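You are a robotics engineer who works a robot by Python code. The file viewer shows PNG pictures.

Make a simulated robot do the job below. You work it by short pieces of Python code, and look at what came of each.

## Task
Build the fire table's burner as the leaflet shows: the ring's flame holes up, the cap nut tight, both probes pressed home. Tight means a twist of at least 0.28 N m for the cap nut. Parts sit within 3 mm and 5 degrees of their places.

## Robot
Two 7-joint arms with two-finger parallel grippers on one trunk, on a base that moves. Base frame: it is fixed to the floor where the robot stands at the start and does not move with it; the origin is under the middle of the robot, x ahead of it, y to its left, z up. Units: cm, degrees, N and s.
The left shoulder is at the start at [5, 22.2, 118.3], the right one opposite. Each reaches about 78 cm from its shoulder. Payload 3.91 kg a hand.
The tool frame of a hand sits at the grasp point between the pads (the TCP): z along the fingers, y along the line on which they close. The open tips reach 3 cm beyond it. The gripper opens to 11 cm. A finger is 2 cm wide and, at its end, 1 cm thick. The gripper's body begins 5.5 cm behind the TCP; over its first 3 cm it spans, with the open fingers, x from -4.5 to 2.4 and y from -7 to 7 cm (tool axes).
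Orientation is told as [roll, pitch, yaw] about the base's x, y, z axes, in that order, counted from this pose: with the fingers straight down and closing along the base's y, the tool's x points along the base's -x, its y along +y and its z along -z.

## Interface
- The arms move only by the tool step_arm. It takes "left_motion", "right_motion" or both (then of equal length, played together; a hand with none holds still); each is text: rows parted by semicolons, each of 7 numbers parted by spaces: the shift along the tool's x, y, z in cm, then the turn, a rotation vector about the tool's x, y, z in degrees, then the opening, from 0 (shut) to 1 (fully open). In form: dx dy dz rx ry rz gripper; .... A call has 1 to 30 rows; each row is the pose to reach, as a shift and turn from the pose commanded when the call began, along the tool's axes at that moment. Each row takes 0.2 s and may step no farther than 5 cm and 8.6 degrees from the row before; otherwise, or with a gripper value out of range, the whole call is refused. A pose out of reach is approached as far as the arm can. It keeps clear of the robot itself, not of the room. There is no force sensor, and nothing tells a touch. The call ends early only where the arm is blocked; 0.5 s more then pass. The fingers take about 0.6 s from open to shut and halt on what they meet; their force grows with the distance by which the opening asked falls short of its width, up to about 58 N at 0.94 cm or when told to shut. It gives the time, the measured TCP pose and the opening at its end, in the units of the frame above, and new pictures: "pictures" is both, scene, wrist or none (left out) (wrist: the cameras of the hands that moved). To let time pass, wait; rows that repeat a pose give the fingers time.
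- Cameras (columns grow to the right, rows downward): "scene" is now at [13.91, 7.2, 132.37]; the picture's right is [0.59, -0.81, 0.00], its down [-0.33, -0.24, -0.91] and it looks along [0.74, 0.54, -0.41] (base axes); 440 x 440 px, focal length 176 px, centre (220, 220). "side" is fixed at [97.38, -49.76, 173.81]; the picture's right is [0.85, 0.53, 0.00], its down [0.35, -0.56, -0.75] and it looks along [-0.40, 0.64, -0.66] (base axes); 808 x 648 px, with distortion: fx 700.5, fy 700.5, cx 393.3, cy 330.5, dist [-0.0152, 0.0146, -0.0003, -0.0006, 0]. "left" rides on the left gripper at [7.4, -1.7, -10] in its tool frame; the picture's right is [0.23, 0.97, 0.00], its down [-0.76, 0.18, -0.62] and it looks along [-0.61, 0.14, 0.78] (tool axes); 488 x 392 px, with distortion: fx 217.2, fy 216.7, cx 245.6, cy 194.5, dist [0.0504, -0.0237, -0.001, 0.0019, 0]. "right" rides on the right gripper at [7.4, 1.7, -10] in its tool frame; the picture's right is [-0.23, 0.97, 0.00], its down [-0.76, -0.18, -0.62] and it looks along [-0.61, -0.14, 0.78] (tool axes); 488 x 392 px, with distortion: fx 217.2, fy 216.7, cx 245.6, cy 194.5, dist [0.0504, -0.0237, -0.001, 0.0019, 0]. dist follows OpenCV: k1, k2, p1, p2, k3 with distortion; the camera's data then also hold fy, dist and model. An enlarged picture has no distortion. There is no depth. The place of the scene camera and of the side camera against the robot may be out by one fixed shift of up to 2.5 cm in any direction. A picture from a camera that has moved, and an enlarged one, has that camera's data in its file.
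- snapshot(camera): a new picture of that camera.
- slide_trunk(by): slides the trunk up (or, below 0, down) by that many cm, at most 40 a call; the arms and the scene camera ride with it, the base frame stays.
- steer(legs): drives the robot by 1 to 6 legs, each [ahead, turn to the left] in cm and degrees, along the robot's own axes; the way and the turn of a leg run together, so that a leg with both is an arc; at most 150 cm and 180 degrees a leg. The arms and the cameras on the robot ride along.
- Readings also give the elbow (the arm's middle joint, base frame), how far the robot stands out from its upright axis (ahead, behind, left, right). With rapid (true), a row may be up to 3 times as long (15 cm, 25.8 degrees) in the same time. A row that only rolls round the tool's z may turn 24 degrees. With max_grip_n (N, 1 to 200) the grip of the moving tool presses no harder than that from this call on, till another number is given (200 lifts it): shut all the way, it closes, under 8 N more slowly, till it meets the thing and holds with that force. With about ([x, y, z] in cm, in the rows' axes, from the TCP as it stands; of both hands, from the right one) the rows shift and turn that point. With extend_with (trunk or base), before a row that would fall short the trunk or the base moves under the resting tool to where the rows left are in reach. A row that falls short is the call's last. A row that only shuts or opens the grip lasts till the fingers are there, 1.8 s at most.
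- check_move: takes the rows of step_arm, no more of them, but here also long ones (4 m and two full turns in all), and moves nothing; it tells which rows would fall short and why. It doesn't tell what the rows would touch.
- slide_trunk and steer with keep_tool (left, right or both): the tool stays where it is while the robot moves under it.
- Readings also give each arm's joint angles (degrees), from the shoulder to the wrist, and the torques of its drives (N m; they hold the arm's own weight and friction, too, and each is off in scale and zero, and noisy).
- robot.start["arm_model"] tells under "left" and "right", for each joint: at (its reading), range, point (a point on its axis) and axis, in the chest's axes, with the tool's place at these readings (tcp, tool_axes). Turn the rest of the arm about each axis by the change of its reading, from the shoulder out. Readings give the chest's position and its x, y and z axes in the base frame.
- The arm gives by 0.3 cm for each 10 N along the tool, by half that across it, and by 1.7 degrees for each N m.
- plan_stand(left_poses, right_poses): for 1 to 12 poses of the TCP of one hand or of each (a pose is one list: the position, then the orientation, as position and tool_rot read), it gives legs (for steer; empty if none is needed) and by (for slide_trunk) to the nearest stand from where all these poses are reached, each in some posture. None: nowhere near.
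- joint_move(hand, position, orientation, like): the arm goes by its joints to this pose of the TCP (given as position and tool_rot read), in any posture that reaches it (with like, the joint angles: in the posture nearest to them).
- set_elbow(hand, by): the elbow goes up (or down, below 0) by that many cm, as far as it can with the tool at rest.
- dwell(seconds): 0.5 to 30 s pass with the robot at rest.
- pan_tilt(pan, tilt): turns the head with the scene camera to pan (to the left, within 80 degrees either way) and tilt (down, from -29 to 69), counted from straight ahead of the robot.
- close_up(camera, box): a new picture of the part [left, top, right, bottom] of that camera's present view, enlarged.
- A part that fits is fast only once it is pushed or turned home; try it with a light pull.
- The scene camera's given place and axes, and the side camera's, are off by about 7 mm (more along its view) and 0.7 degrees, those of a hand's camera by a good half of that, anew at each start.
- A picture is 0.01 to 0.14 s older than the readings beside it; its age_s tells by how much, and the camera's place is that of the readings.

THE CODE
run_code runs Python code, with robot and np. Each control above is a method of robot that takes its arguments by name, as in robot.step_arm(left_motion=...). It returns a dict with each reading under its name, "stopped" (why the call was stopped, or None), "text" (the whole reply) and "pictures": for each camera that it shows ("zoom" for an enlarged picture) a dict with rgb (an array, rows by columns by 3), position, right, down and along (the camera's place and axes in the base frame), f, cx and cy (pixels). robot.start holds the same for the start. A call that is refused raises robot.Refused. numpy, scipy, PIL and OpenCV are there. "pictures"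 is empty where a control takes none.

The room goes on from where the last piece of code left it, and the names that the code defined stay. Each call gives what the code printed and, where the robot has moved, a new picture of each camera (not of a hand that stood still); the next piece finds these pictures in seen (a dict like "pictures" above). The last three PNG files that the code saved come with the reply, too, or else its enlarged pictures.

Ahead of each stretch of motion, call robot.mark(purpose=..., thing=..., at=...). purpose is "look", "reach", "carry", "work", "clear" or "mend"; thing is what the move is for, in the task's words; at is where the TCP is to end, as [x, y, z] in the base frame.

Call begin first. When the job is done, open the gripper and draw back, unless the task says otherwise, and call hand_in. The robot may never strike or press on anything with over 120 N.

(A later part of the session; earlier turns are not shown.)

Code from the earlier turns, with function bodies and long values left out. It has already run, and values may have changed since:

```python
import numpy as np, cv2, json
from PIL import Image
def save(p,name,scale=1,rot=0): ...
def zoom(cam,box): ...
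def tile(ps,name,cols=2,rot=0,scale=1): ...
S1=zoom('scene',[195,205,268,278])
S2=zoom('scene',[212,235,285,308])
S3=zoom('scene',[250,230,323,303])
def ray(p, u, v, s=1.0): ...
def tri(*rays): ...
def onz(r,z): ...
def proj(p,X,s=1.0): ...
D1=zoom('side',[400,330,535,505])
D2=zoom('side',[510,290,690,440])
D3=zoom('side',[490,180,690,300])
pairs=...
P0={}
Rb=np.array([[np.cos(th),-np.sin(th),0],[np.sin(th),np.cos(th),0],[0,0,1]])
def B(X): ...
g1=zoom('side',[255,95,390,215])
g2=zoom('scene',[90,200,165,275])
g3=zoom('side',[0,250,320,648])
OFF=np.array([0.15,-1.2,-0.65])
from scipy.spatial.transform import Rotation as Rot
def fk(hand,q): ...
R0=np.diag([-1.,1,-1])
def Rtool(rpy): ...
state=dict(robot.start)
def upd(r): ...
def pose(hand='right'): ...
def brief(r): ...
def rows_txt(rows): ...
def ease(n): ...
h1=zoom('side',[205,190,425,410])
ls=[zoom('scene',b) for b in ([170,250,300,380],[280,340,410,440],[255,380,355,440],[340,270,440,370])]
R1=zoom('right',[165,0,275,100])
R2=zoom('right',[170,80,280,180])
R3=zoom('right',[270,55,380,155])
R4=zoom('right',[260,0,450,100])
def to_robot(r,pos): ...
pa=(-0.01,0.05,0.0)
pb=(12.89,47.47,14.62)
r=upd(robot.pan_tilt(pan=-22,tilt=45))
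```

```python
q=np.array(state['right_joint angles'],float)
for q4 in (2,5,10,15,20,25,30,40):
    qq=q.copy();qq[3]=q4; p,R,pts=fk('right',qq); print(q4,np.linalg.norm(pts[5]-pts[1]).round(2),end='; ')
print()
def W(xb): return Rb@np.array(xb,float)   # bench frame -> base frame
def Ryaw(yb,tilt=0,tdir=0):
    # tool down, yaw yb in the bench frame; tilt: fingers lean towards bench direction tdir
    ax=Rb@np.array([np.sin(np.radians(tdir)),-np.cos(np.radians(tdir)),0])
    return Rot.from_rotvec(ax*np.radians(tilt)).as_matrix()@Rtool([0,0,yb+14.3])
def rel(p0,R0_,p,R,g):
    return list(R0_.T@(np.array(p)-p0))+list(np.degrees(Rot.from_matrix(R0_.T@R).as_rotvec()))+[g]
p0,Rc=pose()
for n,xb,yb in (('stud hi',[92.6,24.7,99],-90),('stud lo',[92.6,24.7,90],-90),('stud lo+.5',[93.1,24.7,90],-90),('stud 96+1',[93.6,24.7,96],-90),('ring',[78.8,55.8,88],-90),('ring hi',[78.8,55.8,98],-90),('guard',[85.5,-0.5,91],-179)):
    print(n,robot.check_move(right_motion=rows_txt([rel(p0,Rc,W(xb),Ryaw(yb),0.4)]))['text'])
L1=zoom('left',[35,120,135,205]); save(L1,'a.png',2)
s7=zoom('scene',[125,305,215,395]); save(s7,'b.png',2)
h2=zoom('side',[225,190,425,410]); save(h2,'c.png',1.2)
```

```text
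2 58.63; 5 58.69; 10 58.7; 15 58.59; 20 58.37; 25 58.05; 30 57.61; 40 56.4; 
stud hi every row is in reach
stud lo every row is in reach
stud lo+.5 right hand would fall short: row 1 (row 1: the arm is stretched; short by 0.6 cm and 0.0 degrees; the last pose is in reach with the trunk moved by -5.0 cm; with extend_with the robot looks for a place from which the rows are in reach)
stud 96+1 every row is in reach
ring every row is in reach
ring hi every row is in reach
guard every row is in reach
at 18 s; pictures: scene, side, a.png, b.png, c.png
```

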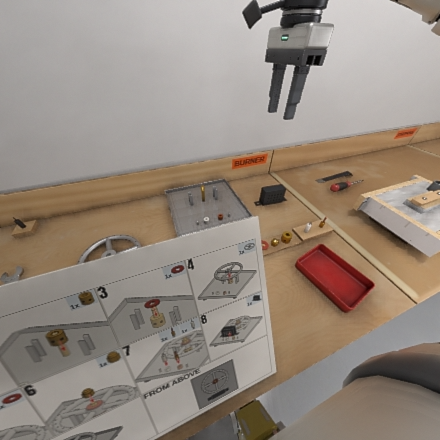

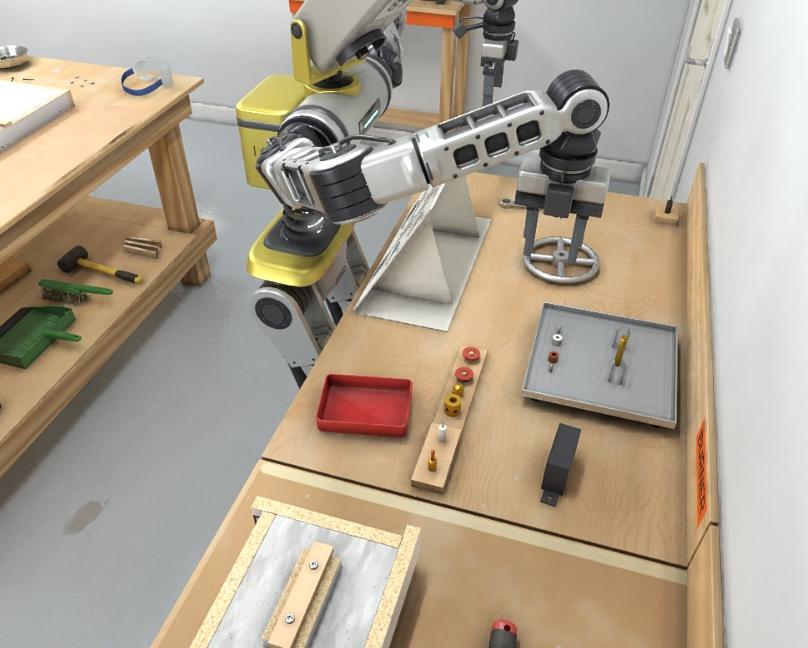

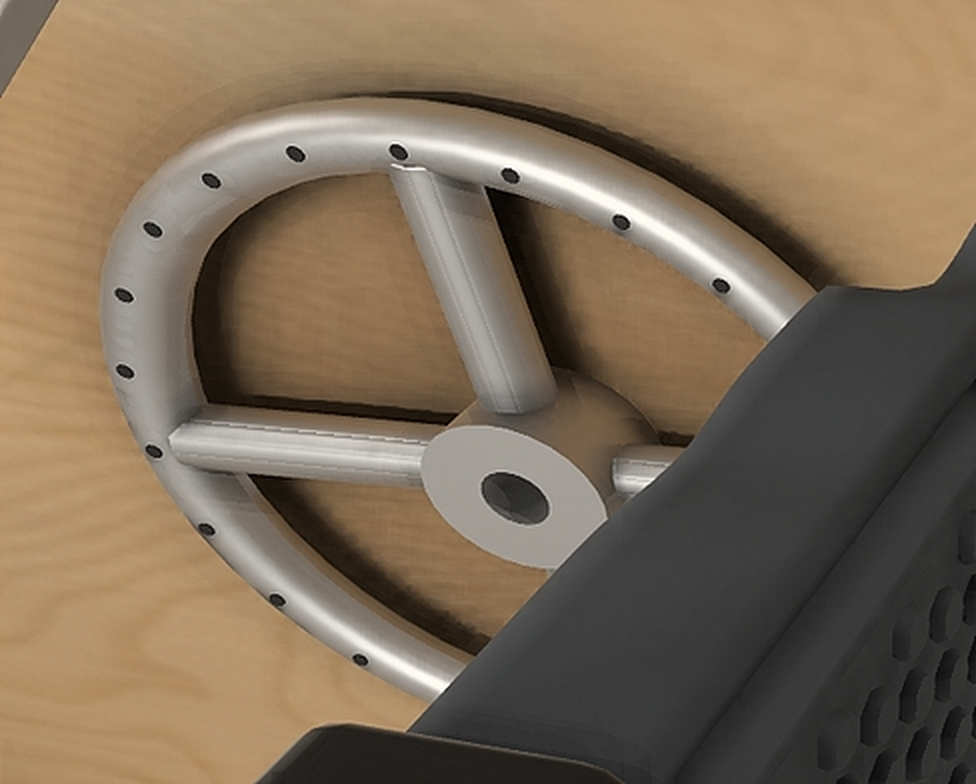

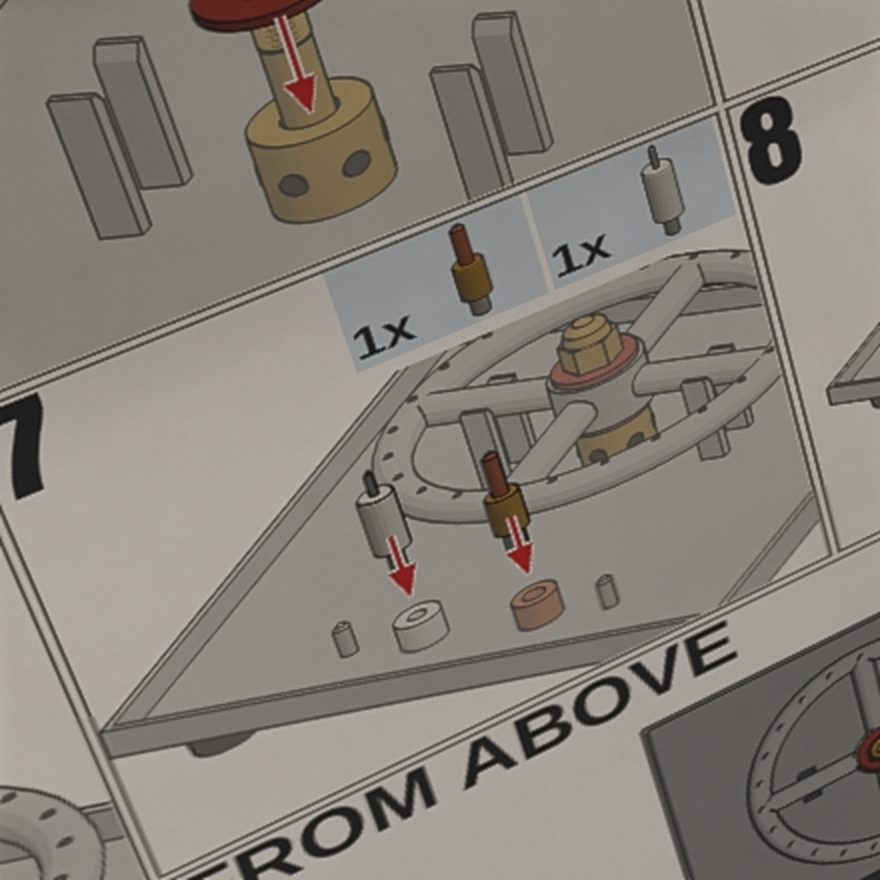

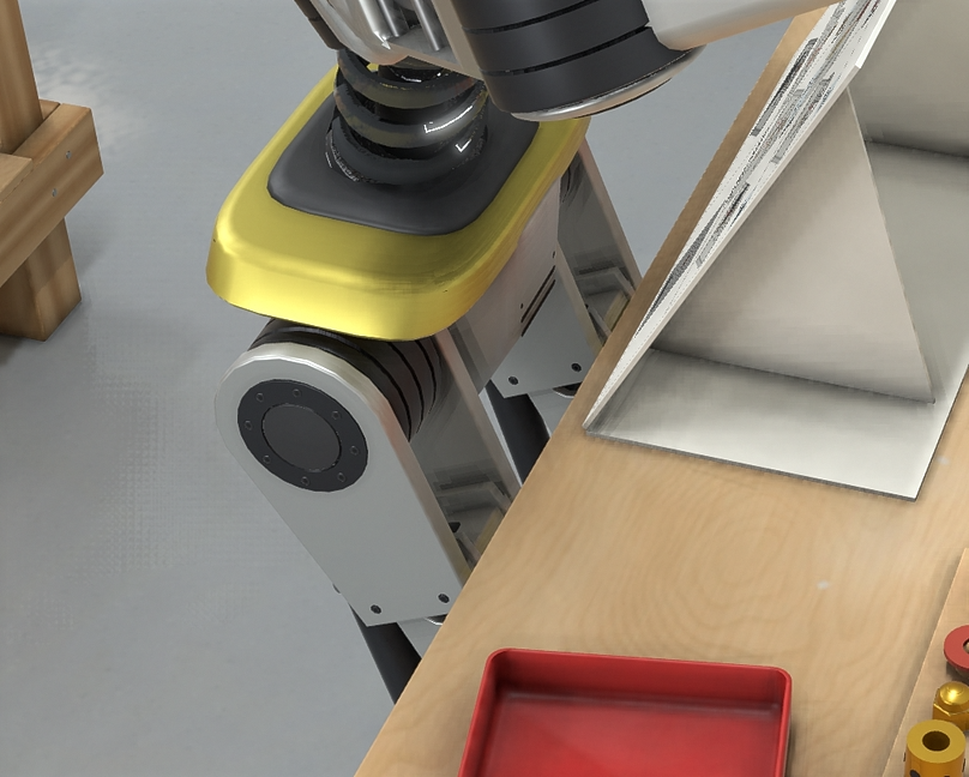

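```python
robot.mark(purpose='reach',thing='air mixer',at=list(W([83.5,18.7,120.3])))
r=upd(robot.steer(legs=[[0,10]])); brief(r)
print(B(state['chest position']),B(state['right_position']),state['chest axes'])
```

```text
{'stopped': "stopped in leg 1: the robot was blocked (the scanner: something stands in the base's way); the commanded pose is now the measured one", 'clock': 20.3, 'right_position': [74.53, 30.71, 120.4], 'right_tool_rot': [-0.1, 0.0, -73.9], 'right_opening': 4.91, 'right_joint angles': [122.8, 47.8, -101.9, 71.9, -72.8, 108.9, -65.0], 'right_joint torques': [8.24, -5.01, 6.84, -1.11, -0.03, -0.18, -0.02], 'right_elbow': [52.83, 14.36, 129.41], 'robot x, y, heading': [18.63, 49.02, 16.5], 'chest position': [18.51, 48.83, 118.17]}
[ 30.    42.75 118.17] [ 79.81  11.35 120.4 ] [[0.9591, 0.2832, 0.0], [-0.2832, 0.9591, 0.0], [0.0, 0.0, 1.0]]
at 20 s; pictures: scene, right, left, side
```

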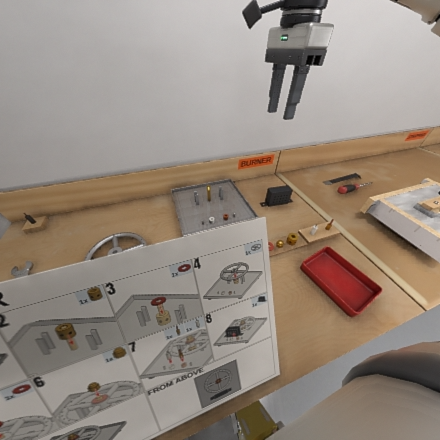

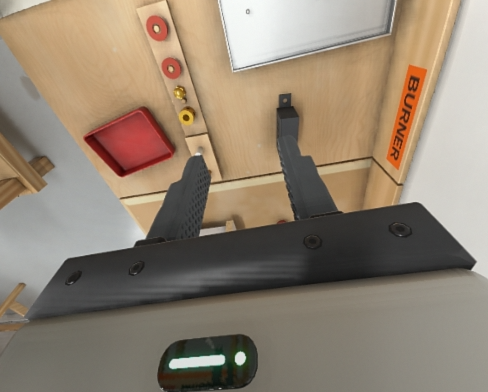

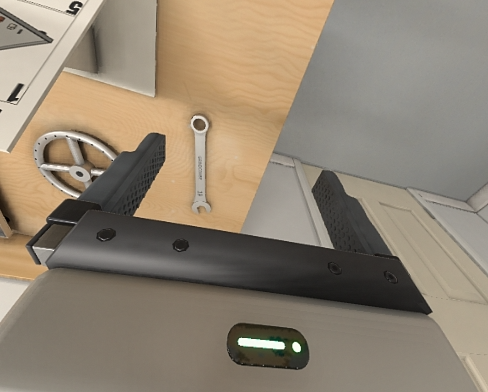

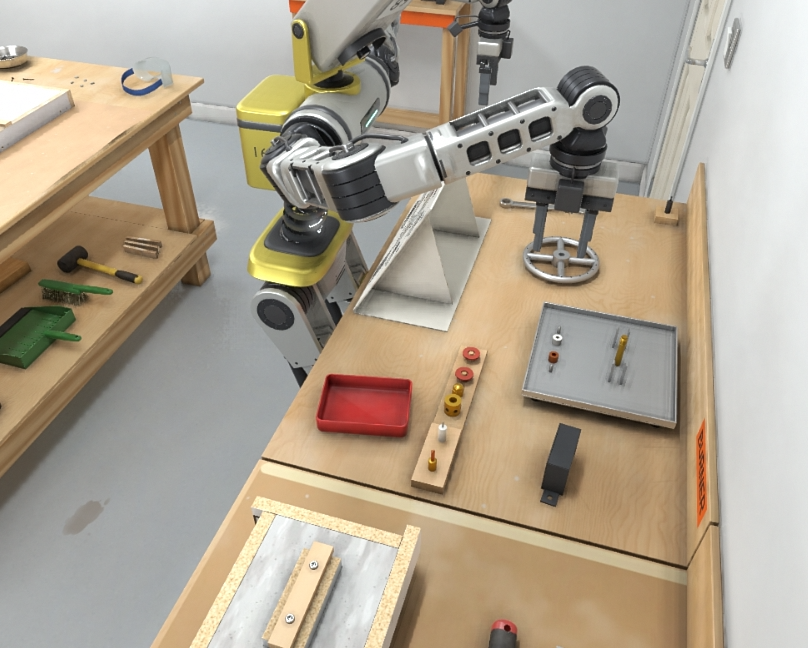

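```python
from PIL import ImageDraw
def zoom_at(cam,X,half,off=True):
    p=CAMS[cam]() 
    X=np.array(X,float)-(OFF if cam in('side','scene') and off else 0)
    u,v=proj(p,X); h,w=p['rgb'].shape[:2]; hv=half*h/w
    u=min(max(u,half),w-half); v=min(max(v,hv),h-hv)
    z=zoom(cam,[round(u-half),round(v-hv),round(u+half),round(v+hv)])
    z=dict(z); z['cam']=cam; z['tcp']=pose(); z['opening']=state['right_opening']; return z
CAMS={c:(lambda c=c: robot.snapshot(camera=c)['pictures'][c]) for c in ('side','scene','right','left')}
def finger_pts(p,R,op):
    out=[]
    for s in (-1,1):
        out.append([p+R@np.array([x,s*op/2,z]) for x,z in ((-1,-2),(-1,3),(1,3),(1,-2))])
    return out
def draw(z,polys,s=2,name=None,pts=()):
    im=Image.fromarray(z['rgb']); im=im.resize((int(im.width*s),int(im.height*s)),Image.LANCZOS); d=ImageDraw.Draw(im)
    for pl in polys:
        q=[tuple(proj(z,X,s)) for X in pl]; d.line(q,fill=(0,255,0),width=1)
    for X in pts:
        u,v=proj(z,X,s); d.line([(u-5,v),(u+5,v)],fill=(255,0,255)); d.line([(u,v-5),(u,v+5)],fill=(255,0,255))
    if name: im.save(name)
    return im
p,R=pose(); op=state['right_opening']
F1=zoom_at('right',p+R@np.array([0,0,2.5]),75)
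F2=zoom_at('side',p+R@np.array([0,0,2]),68)
F3=zoom_at('scene',p+R@np.array([0,0,2]),37)
draw(F1,finger_pts(p,R,op),2.2,'a.png'); draw(F2,finger_pts(p-OFF,R,op),1.4,'b.png'); draw(F3,finger_pts(p-OFF,R,op),2.2,'c.png')
print(R.T@(F1['position']-p),R.T@F1['right'],R.T@F1['down'],R.T@F1['along'])
```

```text
[ 7.22  1.52 -9.97] [-0.23  0.97  0.  ] [-0.76 -0.18 -0.62] [-0.61 -0.14  0.78]
at 20 s; pictures: a.png, b.png, c.png
```

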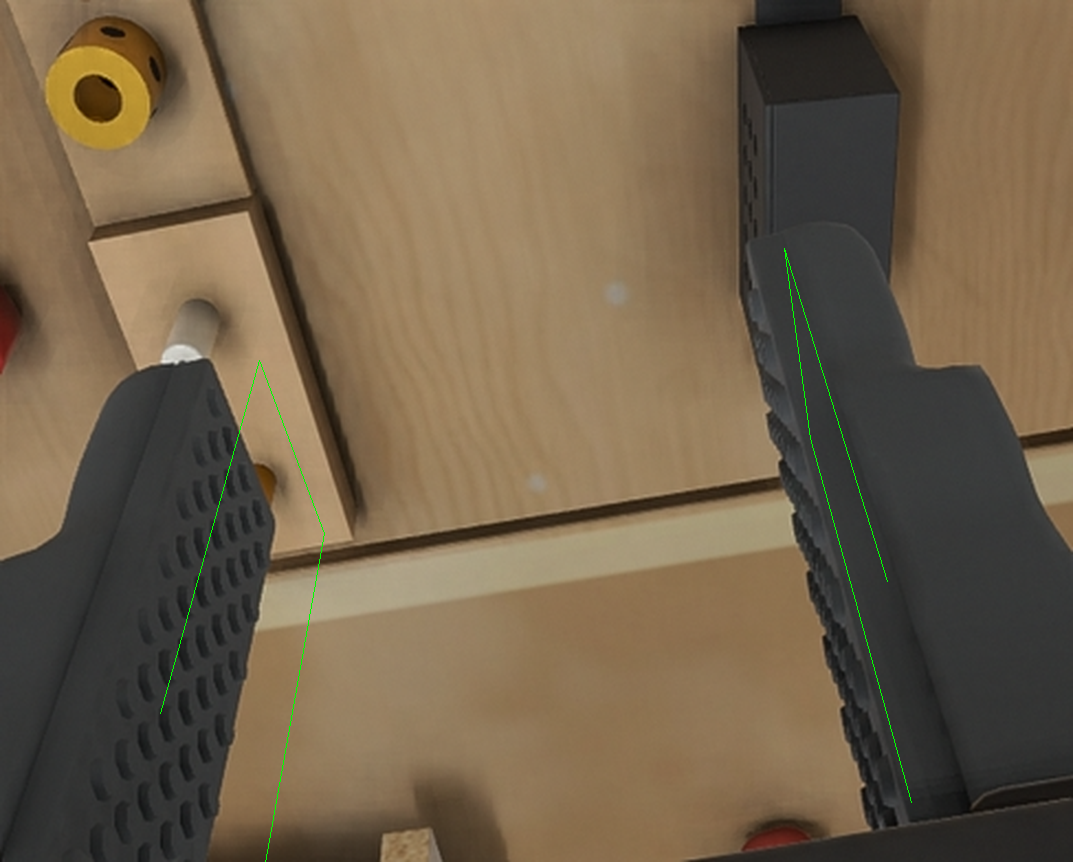

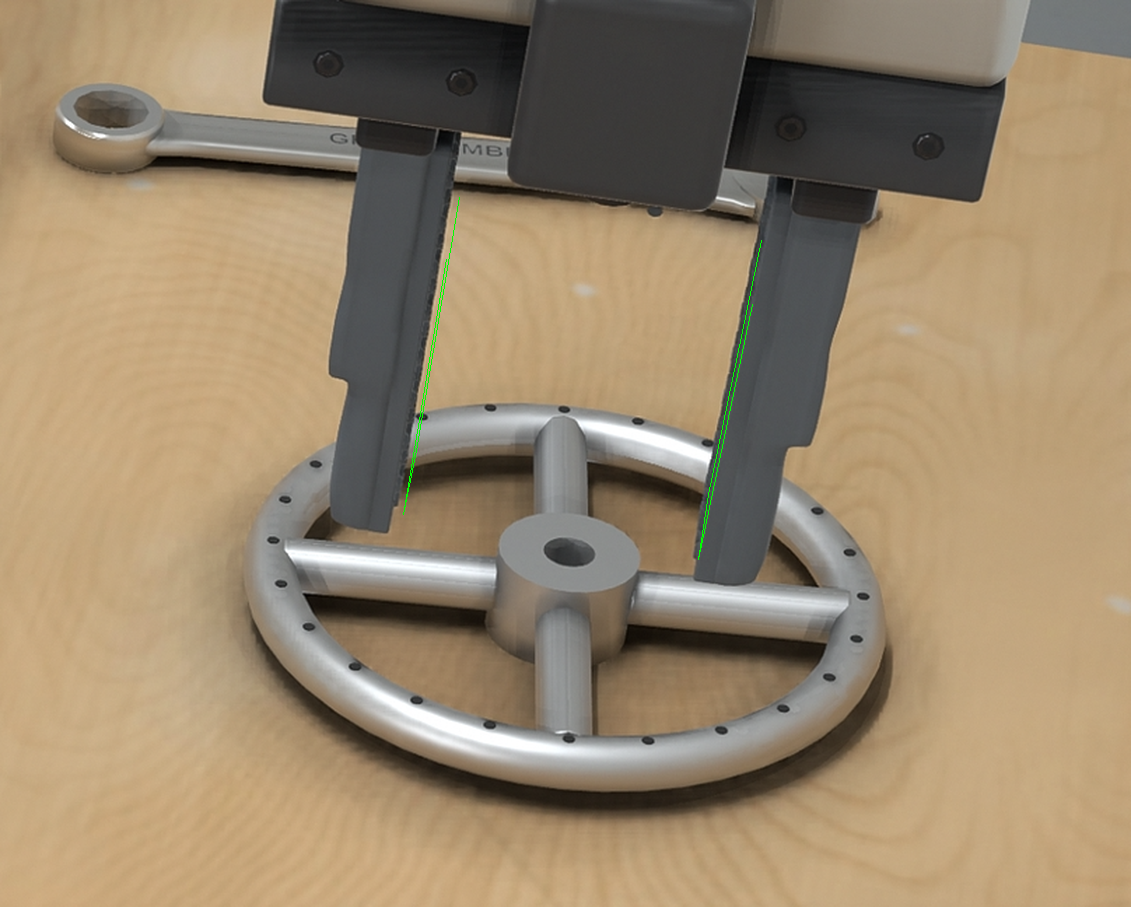

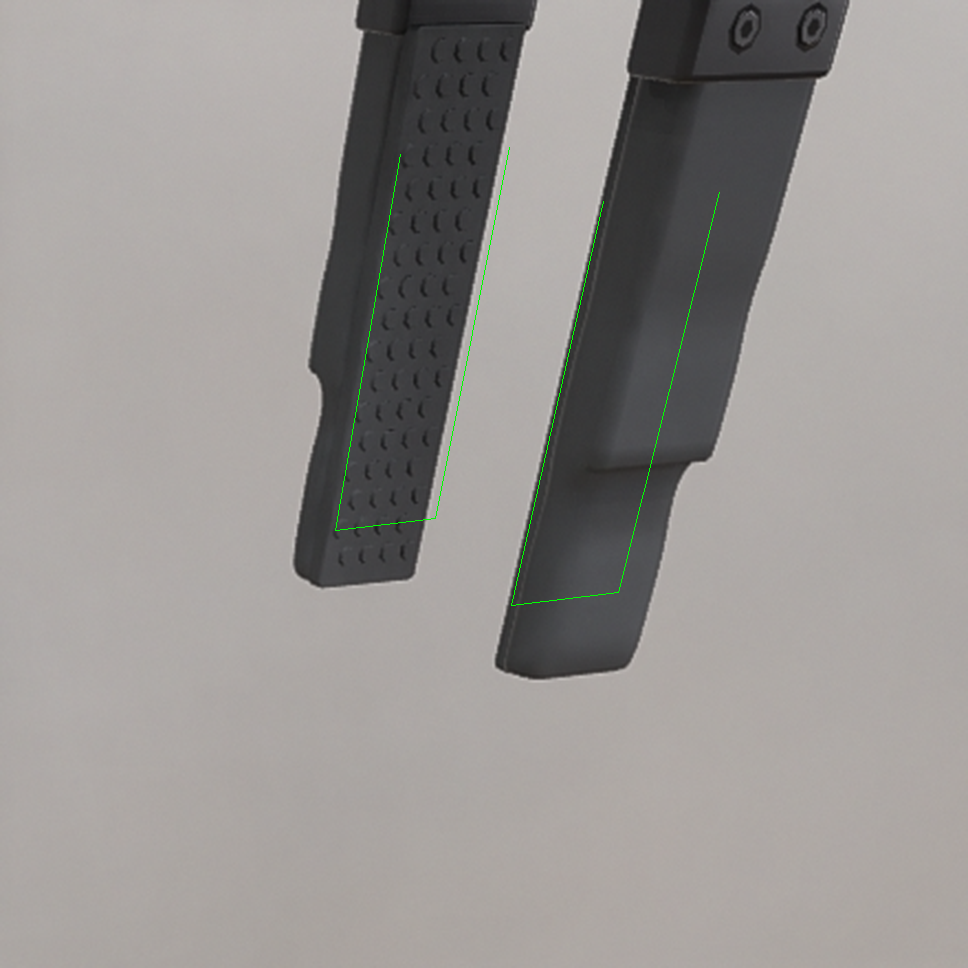

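```python
print(R1['position'],F1['position'],robot.start['pictures']['right']['position'],seen['right']['position'])
np.set_printoptions(precision=4)
for z in (robot.start['pictures']['right'],R1,F1): print(z['right'],z['down'],z['along'])
np.set_printoptions(precision=2)
print(robot.snapshot(camera='right')['pictures']['right']['position'], state['right_position'])
H1=zoom_at('right',W([67.3,18,86.3]),41); H2=zoom_at('right',W([67.3,7,87]),41); H3=zoom_at('right',W([80,16,87]),41); H4=zoom_at('right',W([102,13,87]),41)
tile([H1,H2,H3,H4],'a.png',2,0,1.4)
C1=zoom_at('scene',W([88,25,88]),45); save(C1,'b.png',2.4)
C2=zoom_at('scene',W([67.3,6,88]),37); save(C2,'c.png',2.4)
```

```text
[ 68.19  34.94 130.36] [ 74.01  38.07 130.37] [ 41.23 -31.62 122.26] [ 74.01  38.07 130.37]
[0.2303 0.9731 0.0008] [ 0.7608 -0.1805  0.6235] [ 0.6069 -0.143  -0.7819]
[ 0.9998  0.0212 -0.0036] [ 0.0188 -0.7818  0.6233] [ 0.0105 -0.6232 -0.782 ]
[ 0.9986  0.0521 -0.0036] [ 0.0429 -0.7813  0.6227] [ 0.0297 -0.622  -0.7825]
[ 74.01  38.07 130.37] [74.53, 30.71, 120.4]
at 20 s; pictures: a.png, b.png, c.png
```

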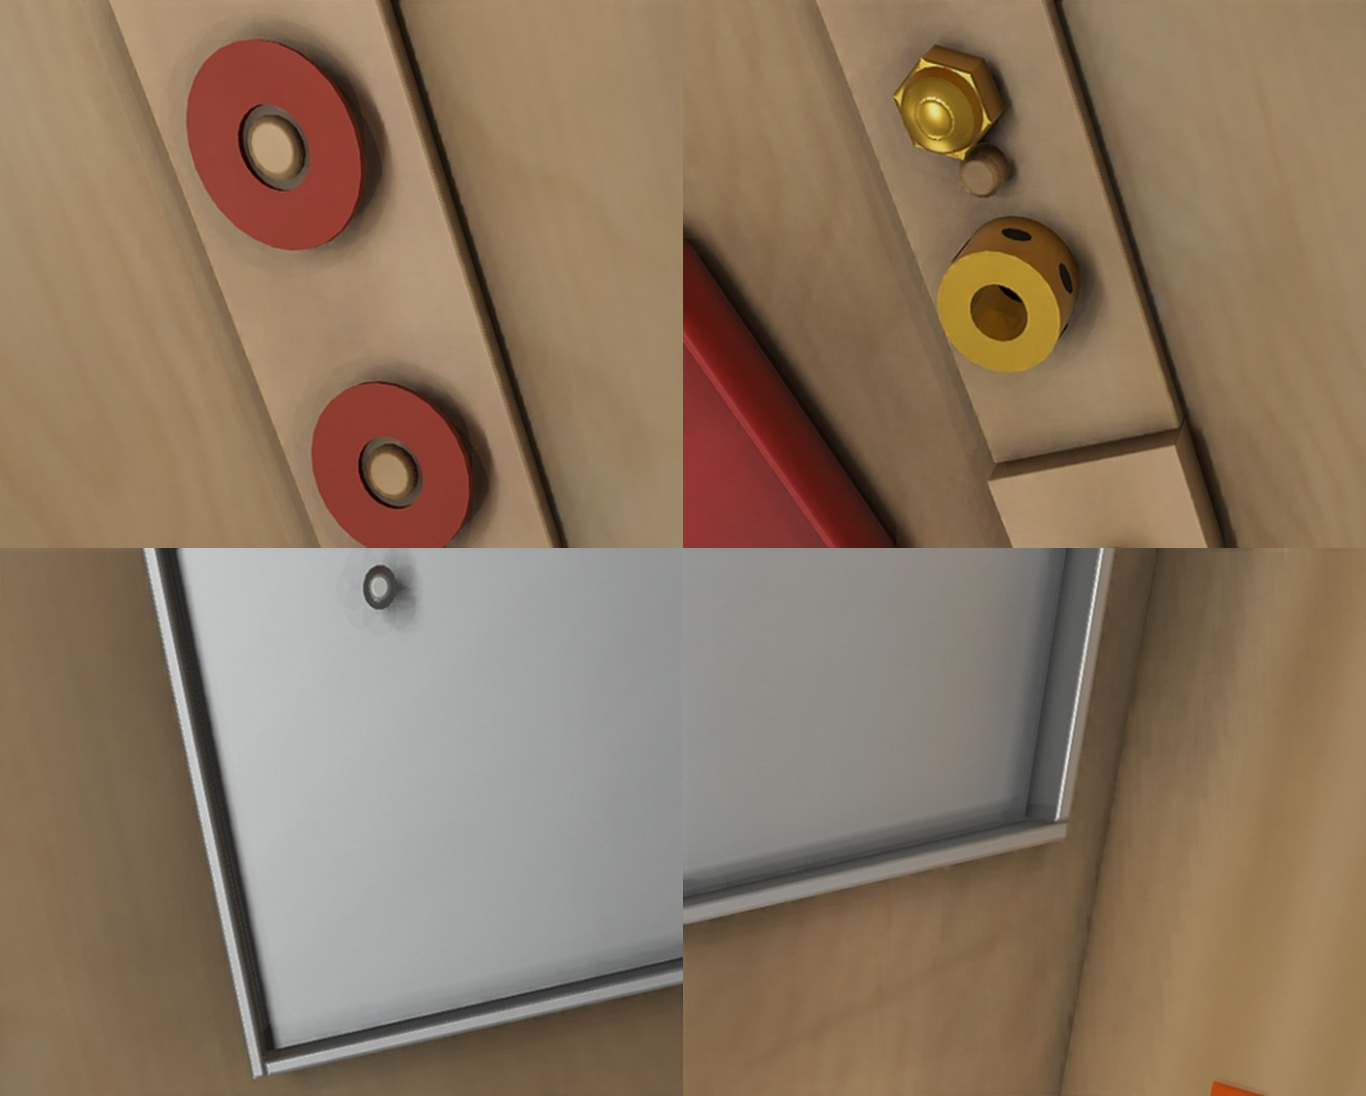

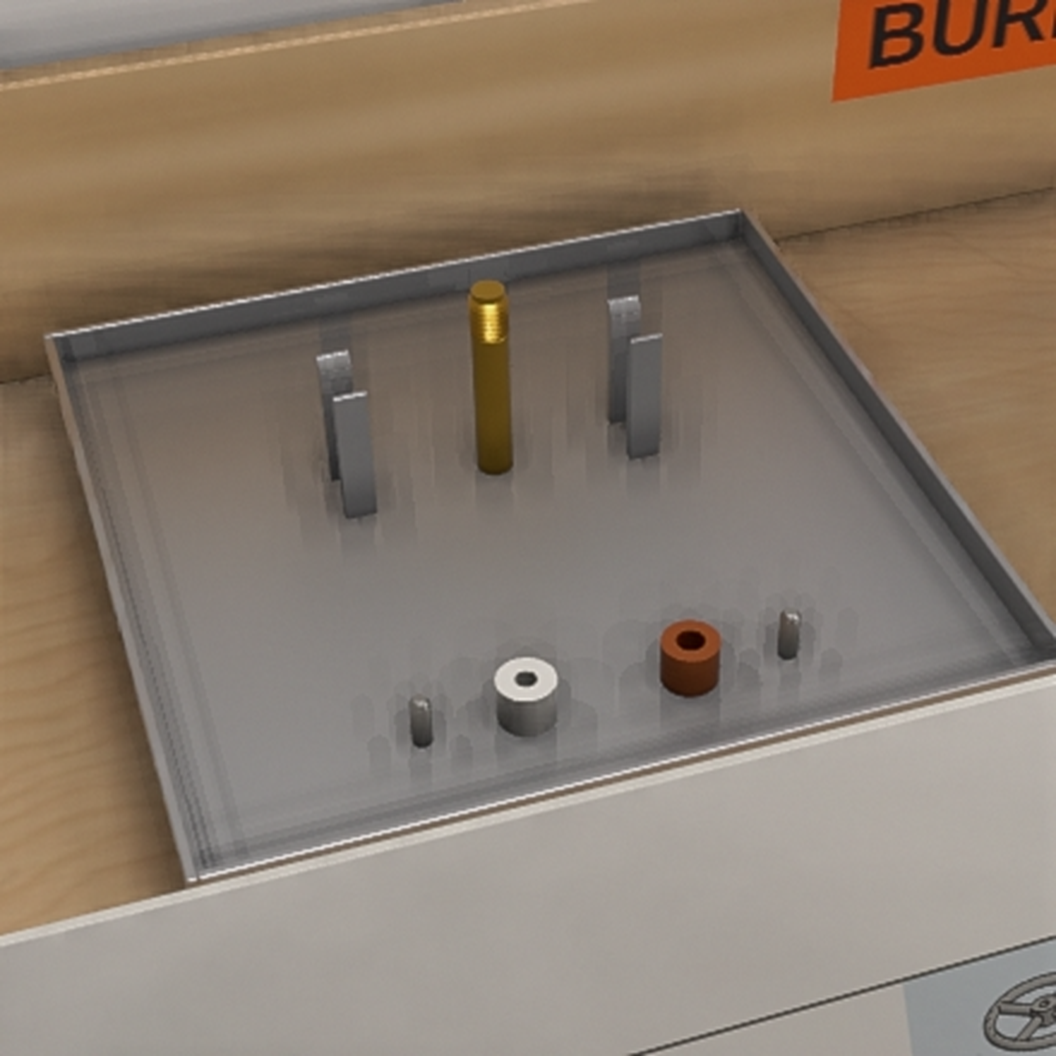

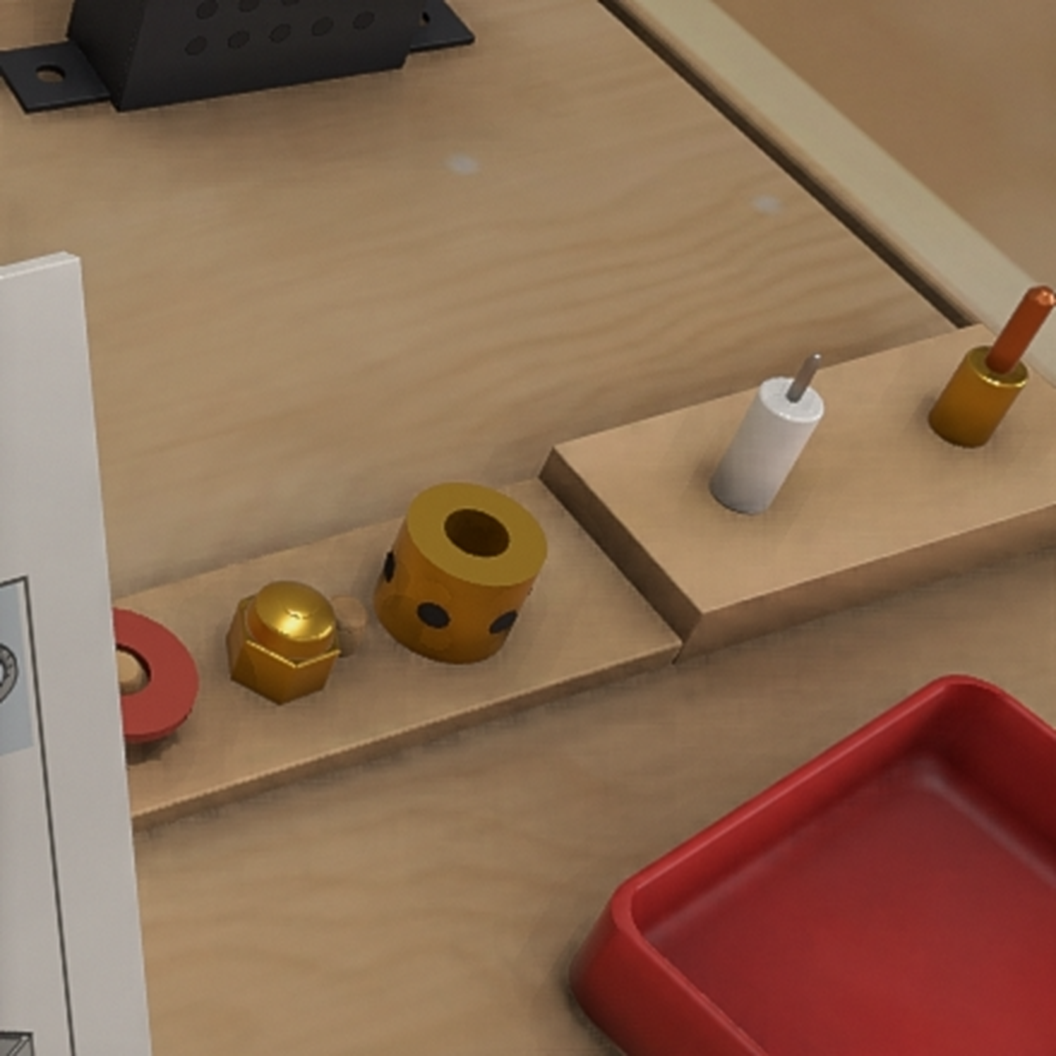

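```python
from scipy.optimize import least_squares
def orth(M):
    U,_,Vt=np.linalg.svd(M); return U@Vt
Mrot=orth(np.array([[-0.2295,0.9733,0],[-0.7612,-0.1795,-0.6232],[-0.6067,-0.1428,0.7821]]).T); Mpos=np.array([7.36,1.73,-9.95])
def camR(p): return orth(np.array([p['right'],p['down'],p['along']],float).T)
def tool_from(p):
    R=camR(p)@Mrot.T; return np.array(p['position'])-R@Mpos,R
def true_pose(): return tool_from(CAMS['right']())
CAL={'right':np.zeros(6),'side':np.r_[0,0,0,OFF],'scene':np.zeros(6),'shift':OFF.copy()}
def cpose(p,cam,cal=None):
    cal=cal or CAL; c=cal[cam]; R=camR(p); o=np.array(p['position'],float)
    R2=R@Rot.from_rotvec(np.radians(c[:3])).as_matrix()
    if cam=='right': o=o+R@c[3:]
    elif cam=='side': o=o+c[3:]
    else: o=o+R@c[3:]+cal['shift']
    return o,R2
def fix(p,cam=None,cal=None):
    cam=cam or p['cam']; o,R=cpose(p,cam,cal); q=dict(p); q.update(position=o,right=R[:,0],down=R[:,1],along=R[:,2]); return q
for z in (S1,S2,S3,C1,C2,F3,g2): z['cam']='scene'
for z in (D1,D2,D3,F2,g1): z['cam']='side'
for z in (R1,R2,R3,R4,H1,H2,H3,H4,F1): z['cam']='right'
OBS=[]  # (name or fixed point, picture, u, v, sigma px)
def add(n,z,u,v,s,sig=1.5): OBS.append((n,z,u/s,v/s,sig/s*1.4))
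for k,(a,b) in pairs.items():
    add(k,a[0],a[1],a[2],2.2,2.5); add(k,b[0],b[1],b[2],1.4)
for k,(p,u,v) in dict(g1=(R1,188,34),g2=(R1,257,271),mixer_top=(R2,988-683,124),pan_FR=(R1,623,273),white_tip=(R2,1047-683,357),cu_tip=(R2,1089-683,498),guard_TFR=(R3,303,1035-548),guard_TBR=(R3,395,1024-548),guard_TFL=(R3,317,786-548),block_FR=(R2,1053-683,513),block_BR=(R2,1164-683,491),pan_BR=(R4,1343-683,600-548)).items(): add(k,p,u,v,1.4,2)
for k,(p,u,v) in dict(g1=(H1,273,146),g2=(H1,389,472),mixer_top=(H2,998-683,312),pan_FR=(H3,254,1077-548),pinR_top=(H3,378,586-548),pan_BR=(H4,1064-683,838-548)).items(): add(k,p,u,v,1.4,2)
for k,(p,u,v) in dict(stud_top=(C1,488,290),white_sock=(C1,526,679),brown_sock=(C1,691,640),pinL_top=(C1,420,700),pinR_top=(C1,791,614),pan_BL=(C1,45,335),pan_BR=(C1,742,209),mixer_top=(C2,477,533),white_tip=(C2,816,357),white_top=(C2,793,399),cu_tip=(C2,1043,291),cu_top=(C2,997,367)).items(): add(k,p,u,v,2.4,2.5)
pt,Rt=tool_from(F1); h=4.91/2+0.07
print(pt,pose()[0])
def tp(x,y,z): return pt+Rt@np.array([x,y,z])
add(tp(1,-h,3),F1,210,358,2.2,4); add(tp(-1,-h,3),F1,276,532,2.2,4); add(tp(1,h,3),F1,750,239,2.2,4)
add(tp(-1,-h,3),F2,389,532,1.4,3); add(tp(-1,h,3),F2,695,579,1.4,3)
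add(tp(1,h,3),F3,322,588,2.2,4); add(tp(-1,h,3),F3,414,579,2.2,4); add(tp(1,-h,3),F3,496,669,2.2,4)
add(np.array([26.31,43.8,109.34]),g1,613,570,1.3,5); add(np.array([28.31,43.8,109.34]),g1,675,586,1.3,5)
add(np.array([26.31,43.8,109.34]),g2,285,664,2.2,10); add(np.array([28.31,43.8,109.34]),g2,397,614,2.2,10)
PT={k:v+OFF for k,v in P0.items()}
def BA(verbose=True):
    global CAL
    names=sorted({o[0] for o in OBS if isinstance(o[0],str)})
    for n in names:
        if n not in PT: PT[n]=tri(*[ray(fix(o[1]),o[2],o[3]) for o in OBS if isinstance(o[0],str) and o[0]==n])[0]
    x0=np.r_[CAL['right'],CAL['side'],CAL['scene'],CAL['shift'],np.concatenate([PT[n] for n in names])]
    pics={id(o[1]):o[1] for o in OBS}
    idx={n:i for i,n in enumerate(names)}
    def unpack(x): return {'right':x[:6],'side':x[6:12],'scene':x[12:18],'shift':x[18:21]}
    def res(x):
        cal=unpack(x); cp={k:cpose(p,p['cam'],cal) for k,p in pics.items()}; out=[]
        for n,z,u,v,sig in OBS:
            X=x[21+3*idx[n]:24+3*idx[n]] if isinstance(n,str) else n
            o,R=cp[id(z)]; c=R.T@(X-o)
            out+= [(z['cx']+z['f']*c[0]/c[2]-u)/sig,(z['cy']+z['f']*c[1]/c[2]-v)/sig]
        return np.r_[out,x[:3]/0.4,x[3:6]/0.4,x[6:9]/0.6,(x[9:12]-x[18:21])/0.7,x[12:15]/0.6,x[15:18]/0.7,x[18:21]/1.5]
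    s=least_squares(res,x0,loss='soft_l1',f_scale=1.5)
    CAL=unpack(s.x)
    for n in names: PT[n]=s.x[21+3*idx[n]:24+3*idx[n]]
    r=res(s.x)[:2*len(OBS)].reshape(-1,2)
    if verbose:
        print('rms',np.sqrt((r**2).mean()).round(2),CAL)
        for o,e in zip(OBS,r):
            if np.abs(e).max()>2.2: print('  big',o[0],o[1]['cam'],e)
        sd=np.sqrt(np.diag(np.linalg.inv(s.jac.T@s.jac))); print('sd',sd[:12])
    return s
s=BA()
for k,v in PT.items(): print(k,B(v))
```

```text
[ 74.37  30.52 120.41] [ 74.53  30.71 120.4 ]
rms 0.3 {'right': array([0.01, 0.2 , 0.19, 0.16, 0.2 , 0.07]), 'side': array([ 0.35, -0.05,  0.06,  0.08, -0.75, -1.28]), 'scene': array([ 0.59,  0.19, -0.55,  0.36,  0.07, -0.95]), 'shift': array([ 0.2 , -1.13, -0.88])}
sd [0.22 0.16 0.15 0.06 0.07 0.09 0.2  0.15 0.19 0.25 0.29 0.4 ]
stud_top [92.59 24.32 93.96]
white_sock [81.68 26.77 88.93]
brown_sock [81.68 22.   88.92]
pinL_top [81.66 29.76 89.09]
pinR_top [81.66 19.01 89.03]
pan_FL [77.8  36.69 88.72]
pan_FR [77.77 12.01 88.67]
pan_BL [102.51  36.68  88.73]
pan_BR [102.45  11.98  88.77]
g1 [67.41 19.83 87.26]
g2 [67.38 14.36 87.23]
mixer_top [67.25  6.34 88.56]
nut_top [67.23 10.52 87.98]
white_tip [67.36 -1.09 91.13]
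white_top [67.36 -1.09 89.9 ]
cu_tip [67.36 -7.08 91.12]
cu_top [67.33 -7.05 88.89]
guard_holeR [85.32 -5.95 85.45]
guard_TFR [83.98 -4.61 91.44]
guard_TBR [87.09 -4.89 91.48]
guard_TFL [84.68  3.67 91.45]
block_FR [ 64.9  -10.02  86.89]
block_BR [ 69.78 -10.04  86.92]
block_FRb [ 64.93 -10.02  85.28]
strip_FL [64.97 22.79 85.93]
strip_BL [69.84 22.76 86.  ]
at 20 s; pictures: none, as the robot has not moved
```

```python
from scipy.spatial.transform import Slerp
from scipy.interpolate import PchipInterpolator
GRIP=[0.45]
def make_rows(wps,start=None,vmax=3.5,wmax=7.5,nmin=2,g0=None):
    # wps: list of (position base, R, opening cm or None); smooth path through them
    p0,Rs=start or true_pose(); g0=GRIP[0] if g0 is None else g0
    P=[np.r_[0,0,0,0,0,0,g0]]
    for p,R,g in wps:
        r=rel(p0,Rs,p,R,P[-1][6] if g is None else g/11.0); r=np.array(r)
        # keep the rotation vector continuous
        a=np.linalg.norm(r[3:6])
        if a>90:
            alt=r[3:6]*(1-360/a)
            if np.linalg.norm(alt-P[-1][3:6])<np.linalg.norm(r[3:6]-P[-1][3:6]): r[3:6]=alt
        P.append(r)
    P=np.array(P); d=np.diff(P,axis=0)
    seg=np.maximum(np.maximum(np.linalg.norm(d[:,:3],axis=1)/vmax,np.linalg.norm(d[:,3:6],axis=1)/wmax),1e-3)
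    t=np.r_[0,np.cumsum(seg)]
    # interpolate in bench axes so that vertical parts stay vertical
    Pb=P.copy(); Pb[:,:3]=(Rb.T@Rs@P[:,:3].T).T
    f=PchipInterpolator(t,Pb,axis=0)
    n=max(nmin,int(np.ceil(t[-1]*1.1)))
    while True:
        rows=f(ease(n)*t[-1]); rows[:,:3]=(Rs.T@Rb@rows[:,:3].T).T
        dd=np.diff(np.vstack([P[:1],rows]),axis=0)
        if np.linalg.norm(dd[:,:3],axis=1).max()<4.9 and np.linalg.norm(dd[:,3:6],axis=1).max()<8.4: break
        n+=1
    rows[:,6]=np.clip(rows[:,6],0,1)
    return rows
def status():
    p,R=true_pose(); e=Rot.from_matrix(Rb.T@R@R0.T).as_euler('xyz',degrees=True)
    print('t',state['clock'],'stop',state['stopped'],'tcp',B(p),'rot',e,'read',B(state['right_position']),'open',state['right_opening'],'\n  q',state['right_joint angles'],'tq',state['right_joint torques'],'elbow',B(state['right_elbow']),'chest',B(state['chest position']))
def run_rows(rows,**kw):
    r=upd(robot.step_arm(right_motion=rows_txt(rows),**kw)); GRIP[0]=rows[-1][6]; status(); return r
def go(wps,check=True,vmax=3.5,wmax=7.5,nmin=2,**kw):
    rows=make_rows(wps,vmax=vmax,wmax=wmax,nmin=nmin)
    assert len(rows)<=30,len(rows)
    if check:
        t=robot.check_move(right_motion=rows_txt(rows))['text']
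        if 'every row is in reach' not in t: print(t); return None
    return run_rows(rows,**kw)
tgt=W([67.25,6.34,95.0])
robot.mark(purpose='reach',thing='air mixer',at=list(tgt))
r=go([(W([67.6,6.5,100]),Ryaw(-90),None),(tgt,Ryaw(-90),None)])
A1=zoom_at('right',PT['mixer_top'],45); A2=zoom_at('right',PT['nut_top'],45); A3=zoom_at('right',PT['white_top'],41)
A4=zoom_at('side',W([67.25,6.34,90]),68)
tile([A1,A2,A3],'a.png',2,0,1.4)
p,R=true_pose()
draw(fix(A4),finger_pts(p,R,state['right_opening']+0.14),1.4,'b.png',pts=[PT[k] for k in ('mixer_top','nut_top','white_tip')])
```

```text
t 22.8 stop None tcp [67.37  6.32 95.12] rot [ -0.27  -0.06 -90.08] read [67.35  6.45 94.95] open 4.91 
  q [101.4, 81.8, -110.8, 114.6, -92.5, 80.7, -54.9] tq [5.01, -1.69, 7.75, 0.52, -0.07, -0.15, -0.01] elbow [ 42.91  -8.31 118.72] chest [ 30.    42.75 118.17]
at 23 s; pictures: scene, right, side, a.png, b.png
```

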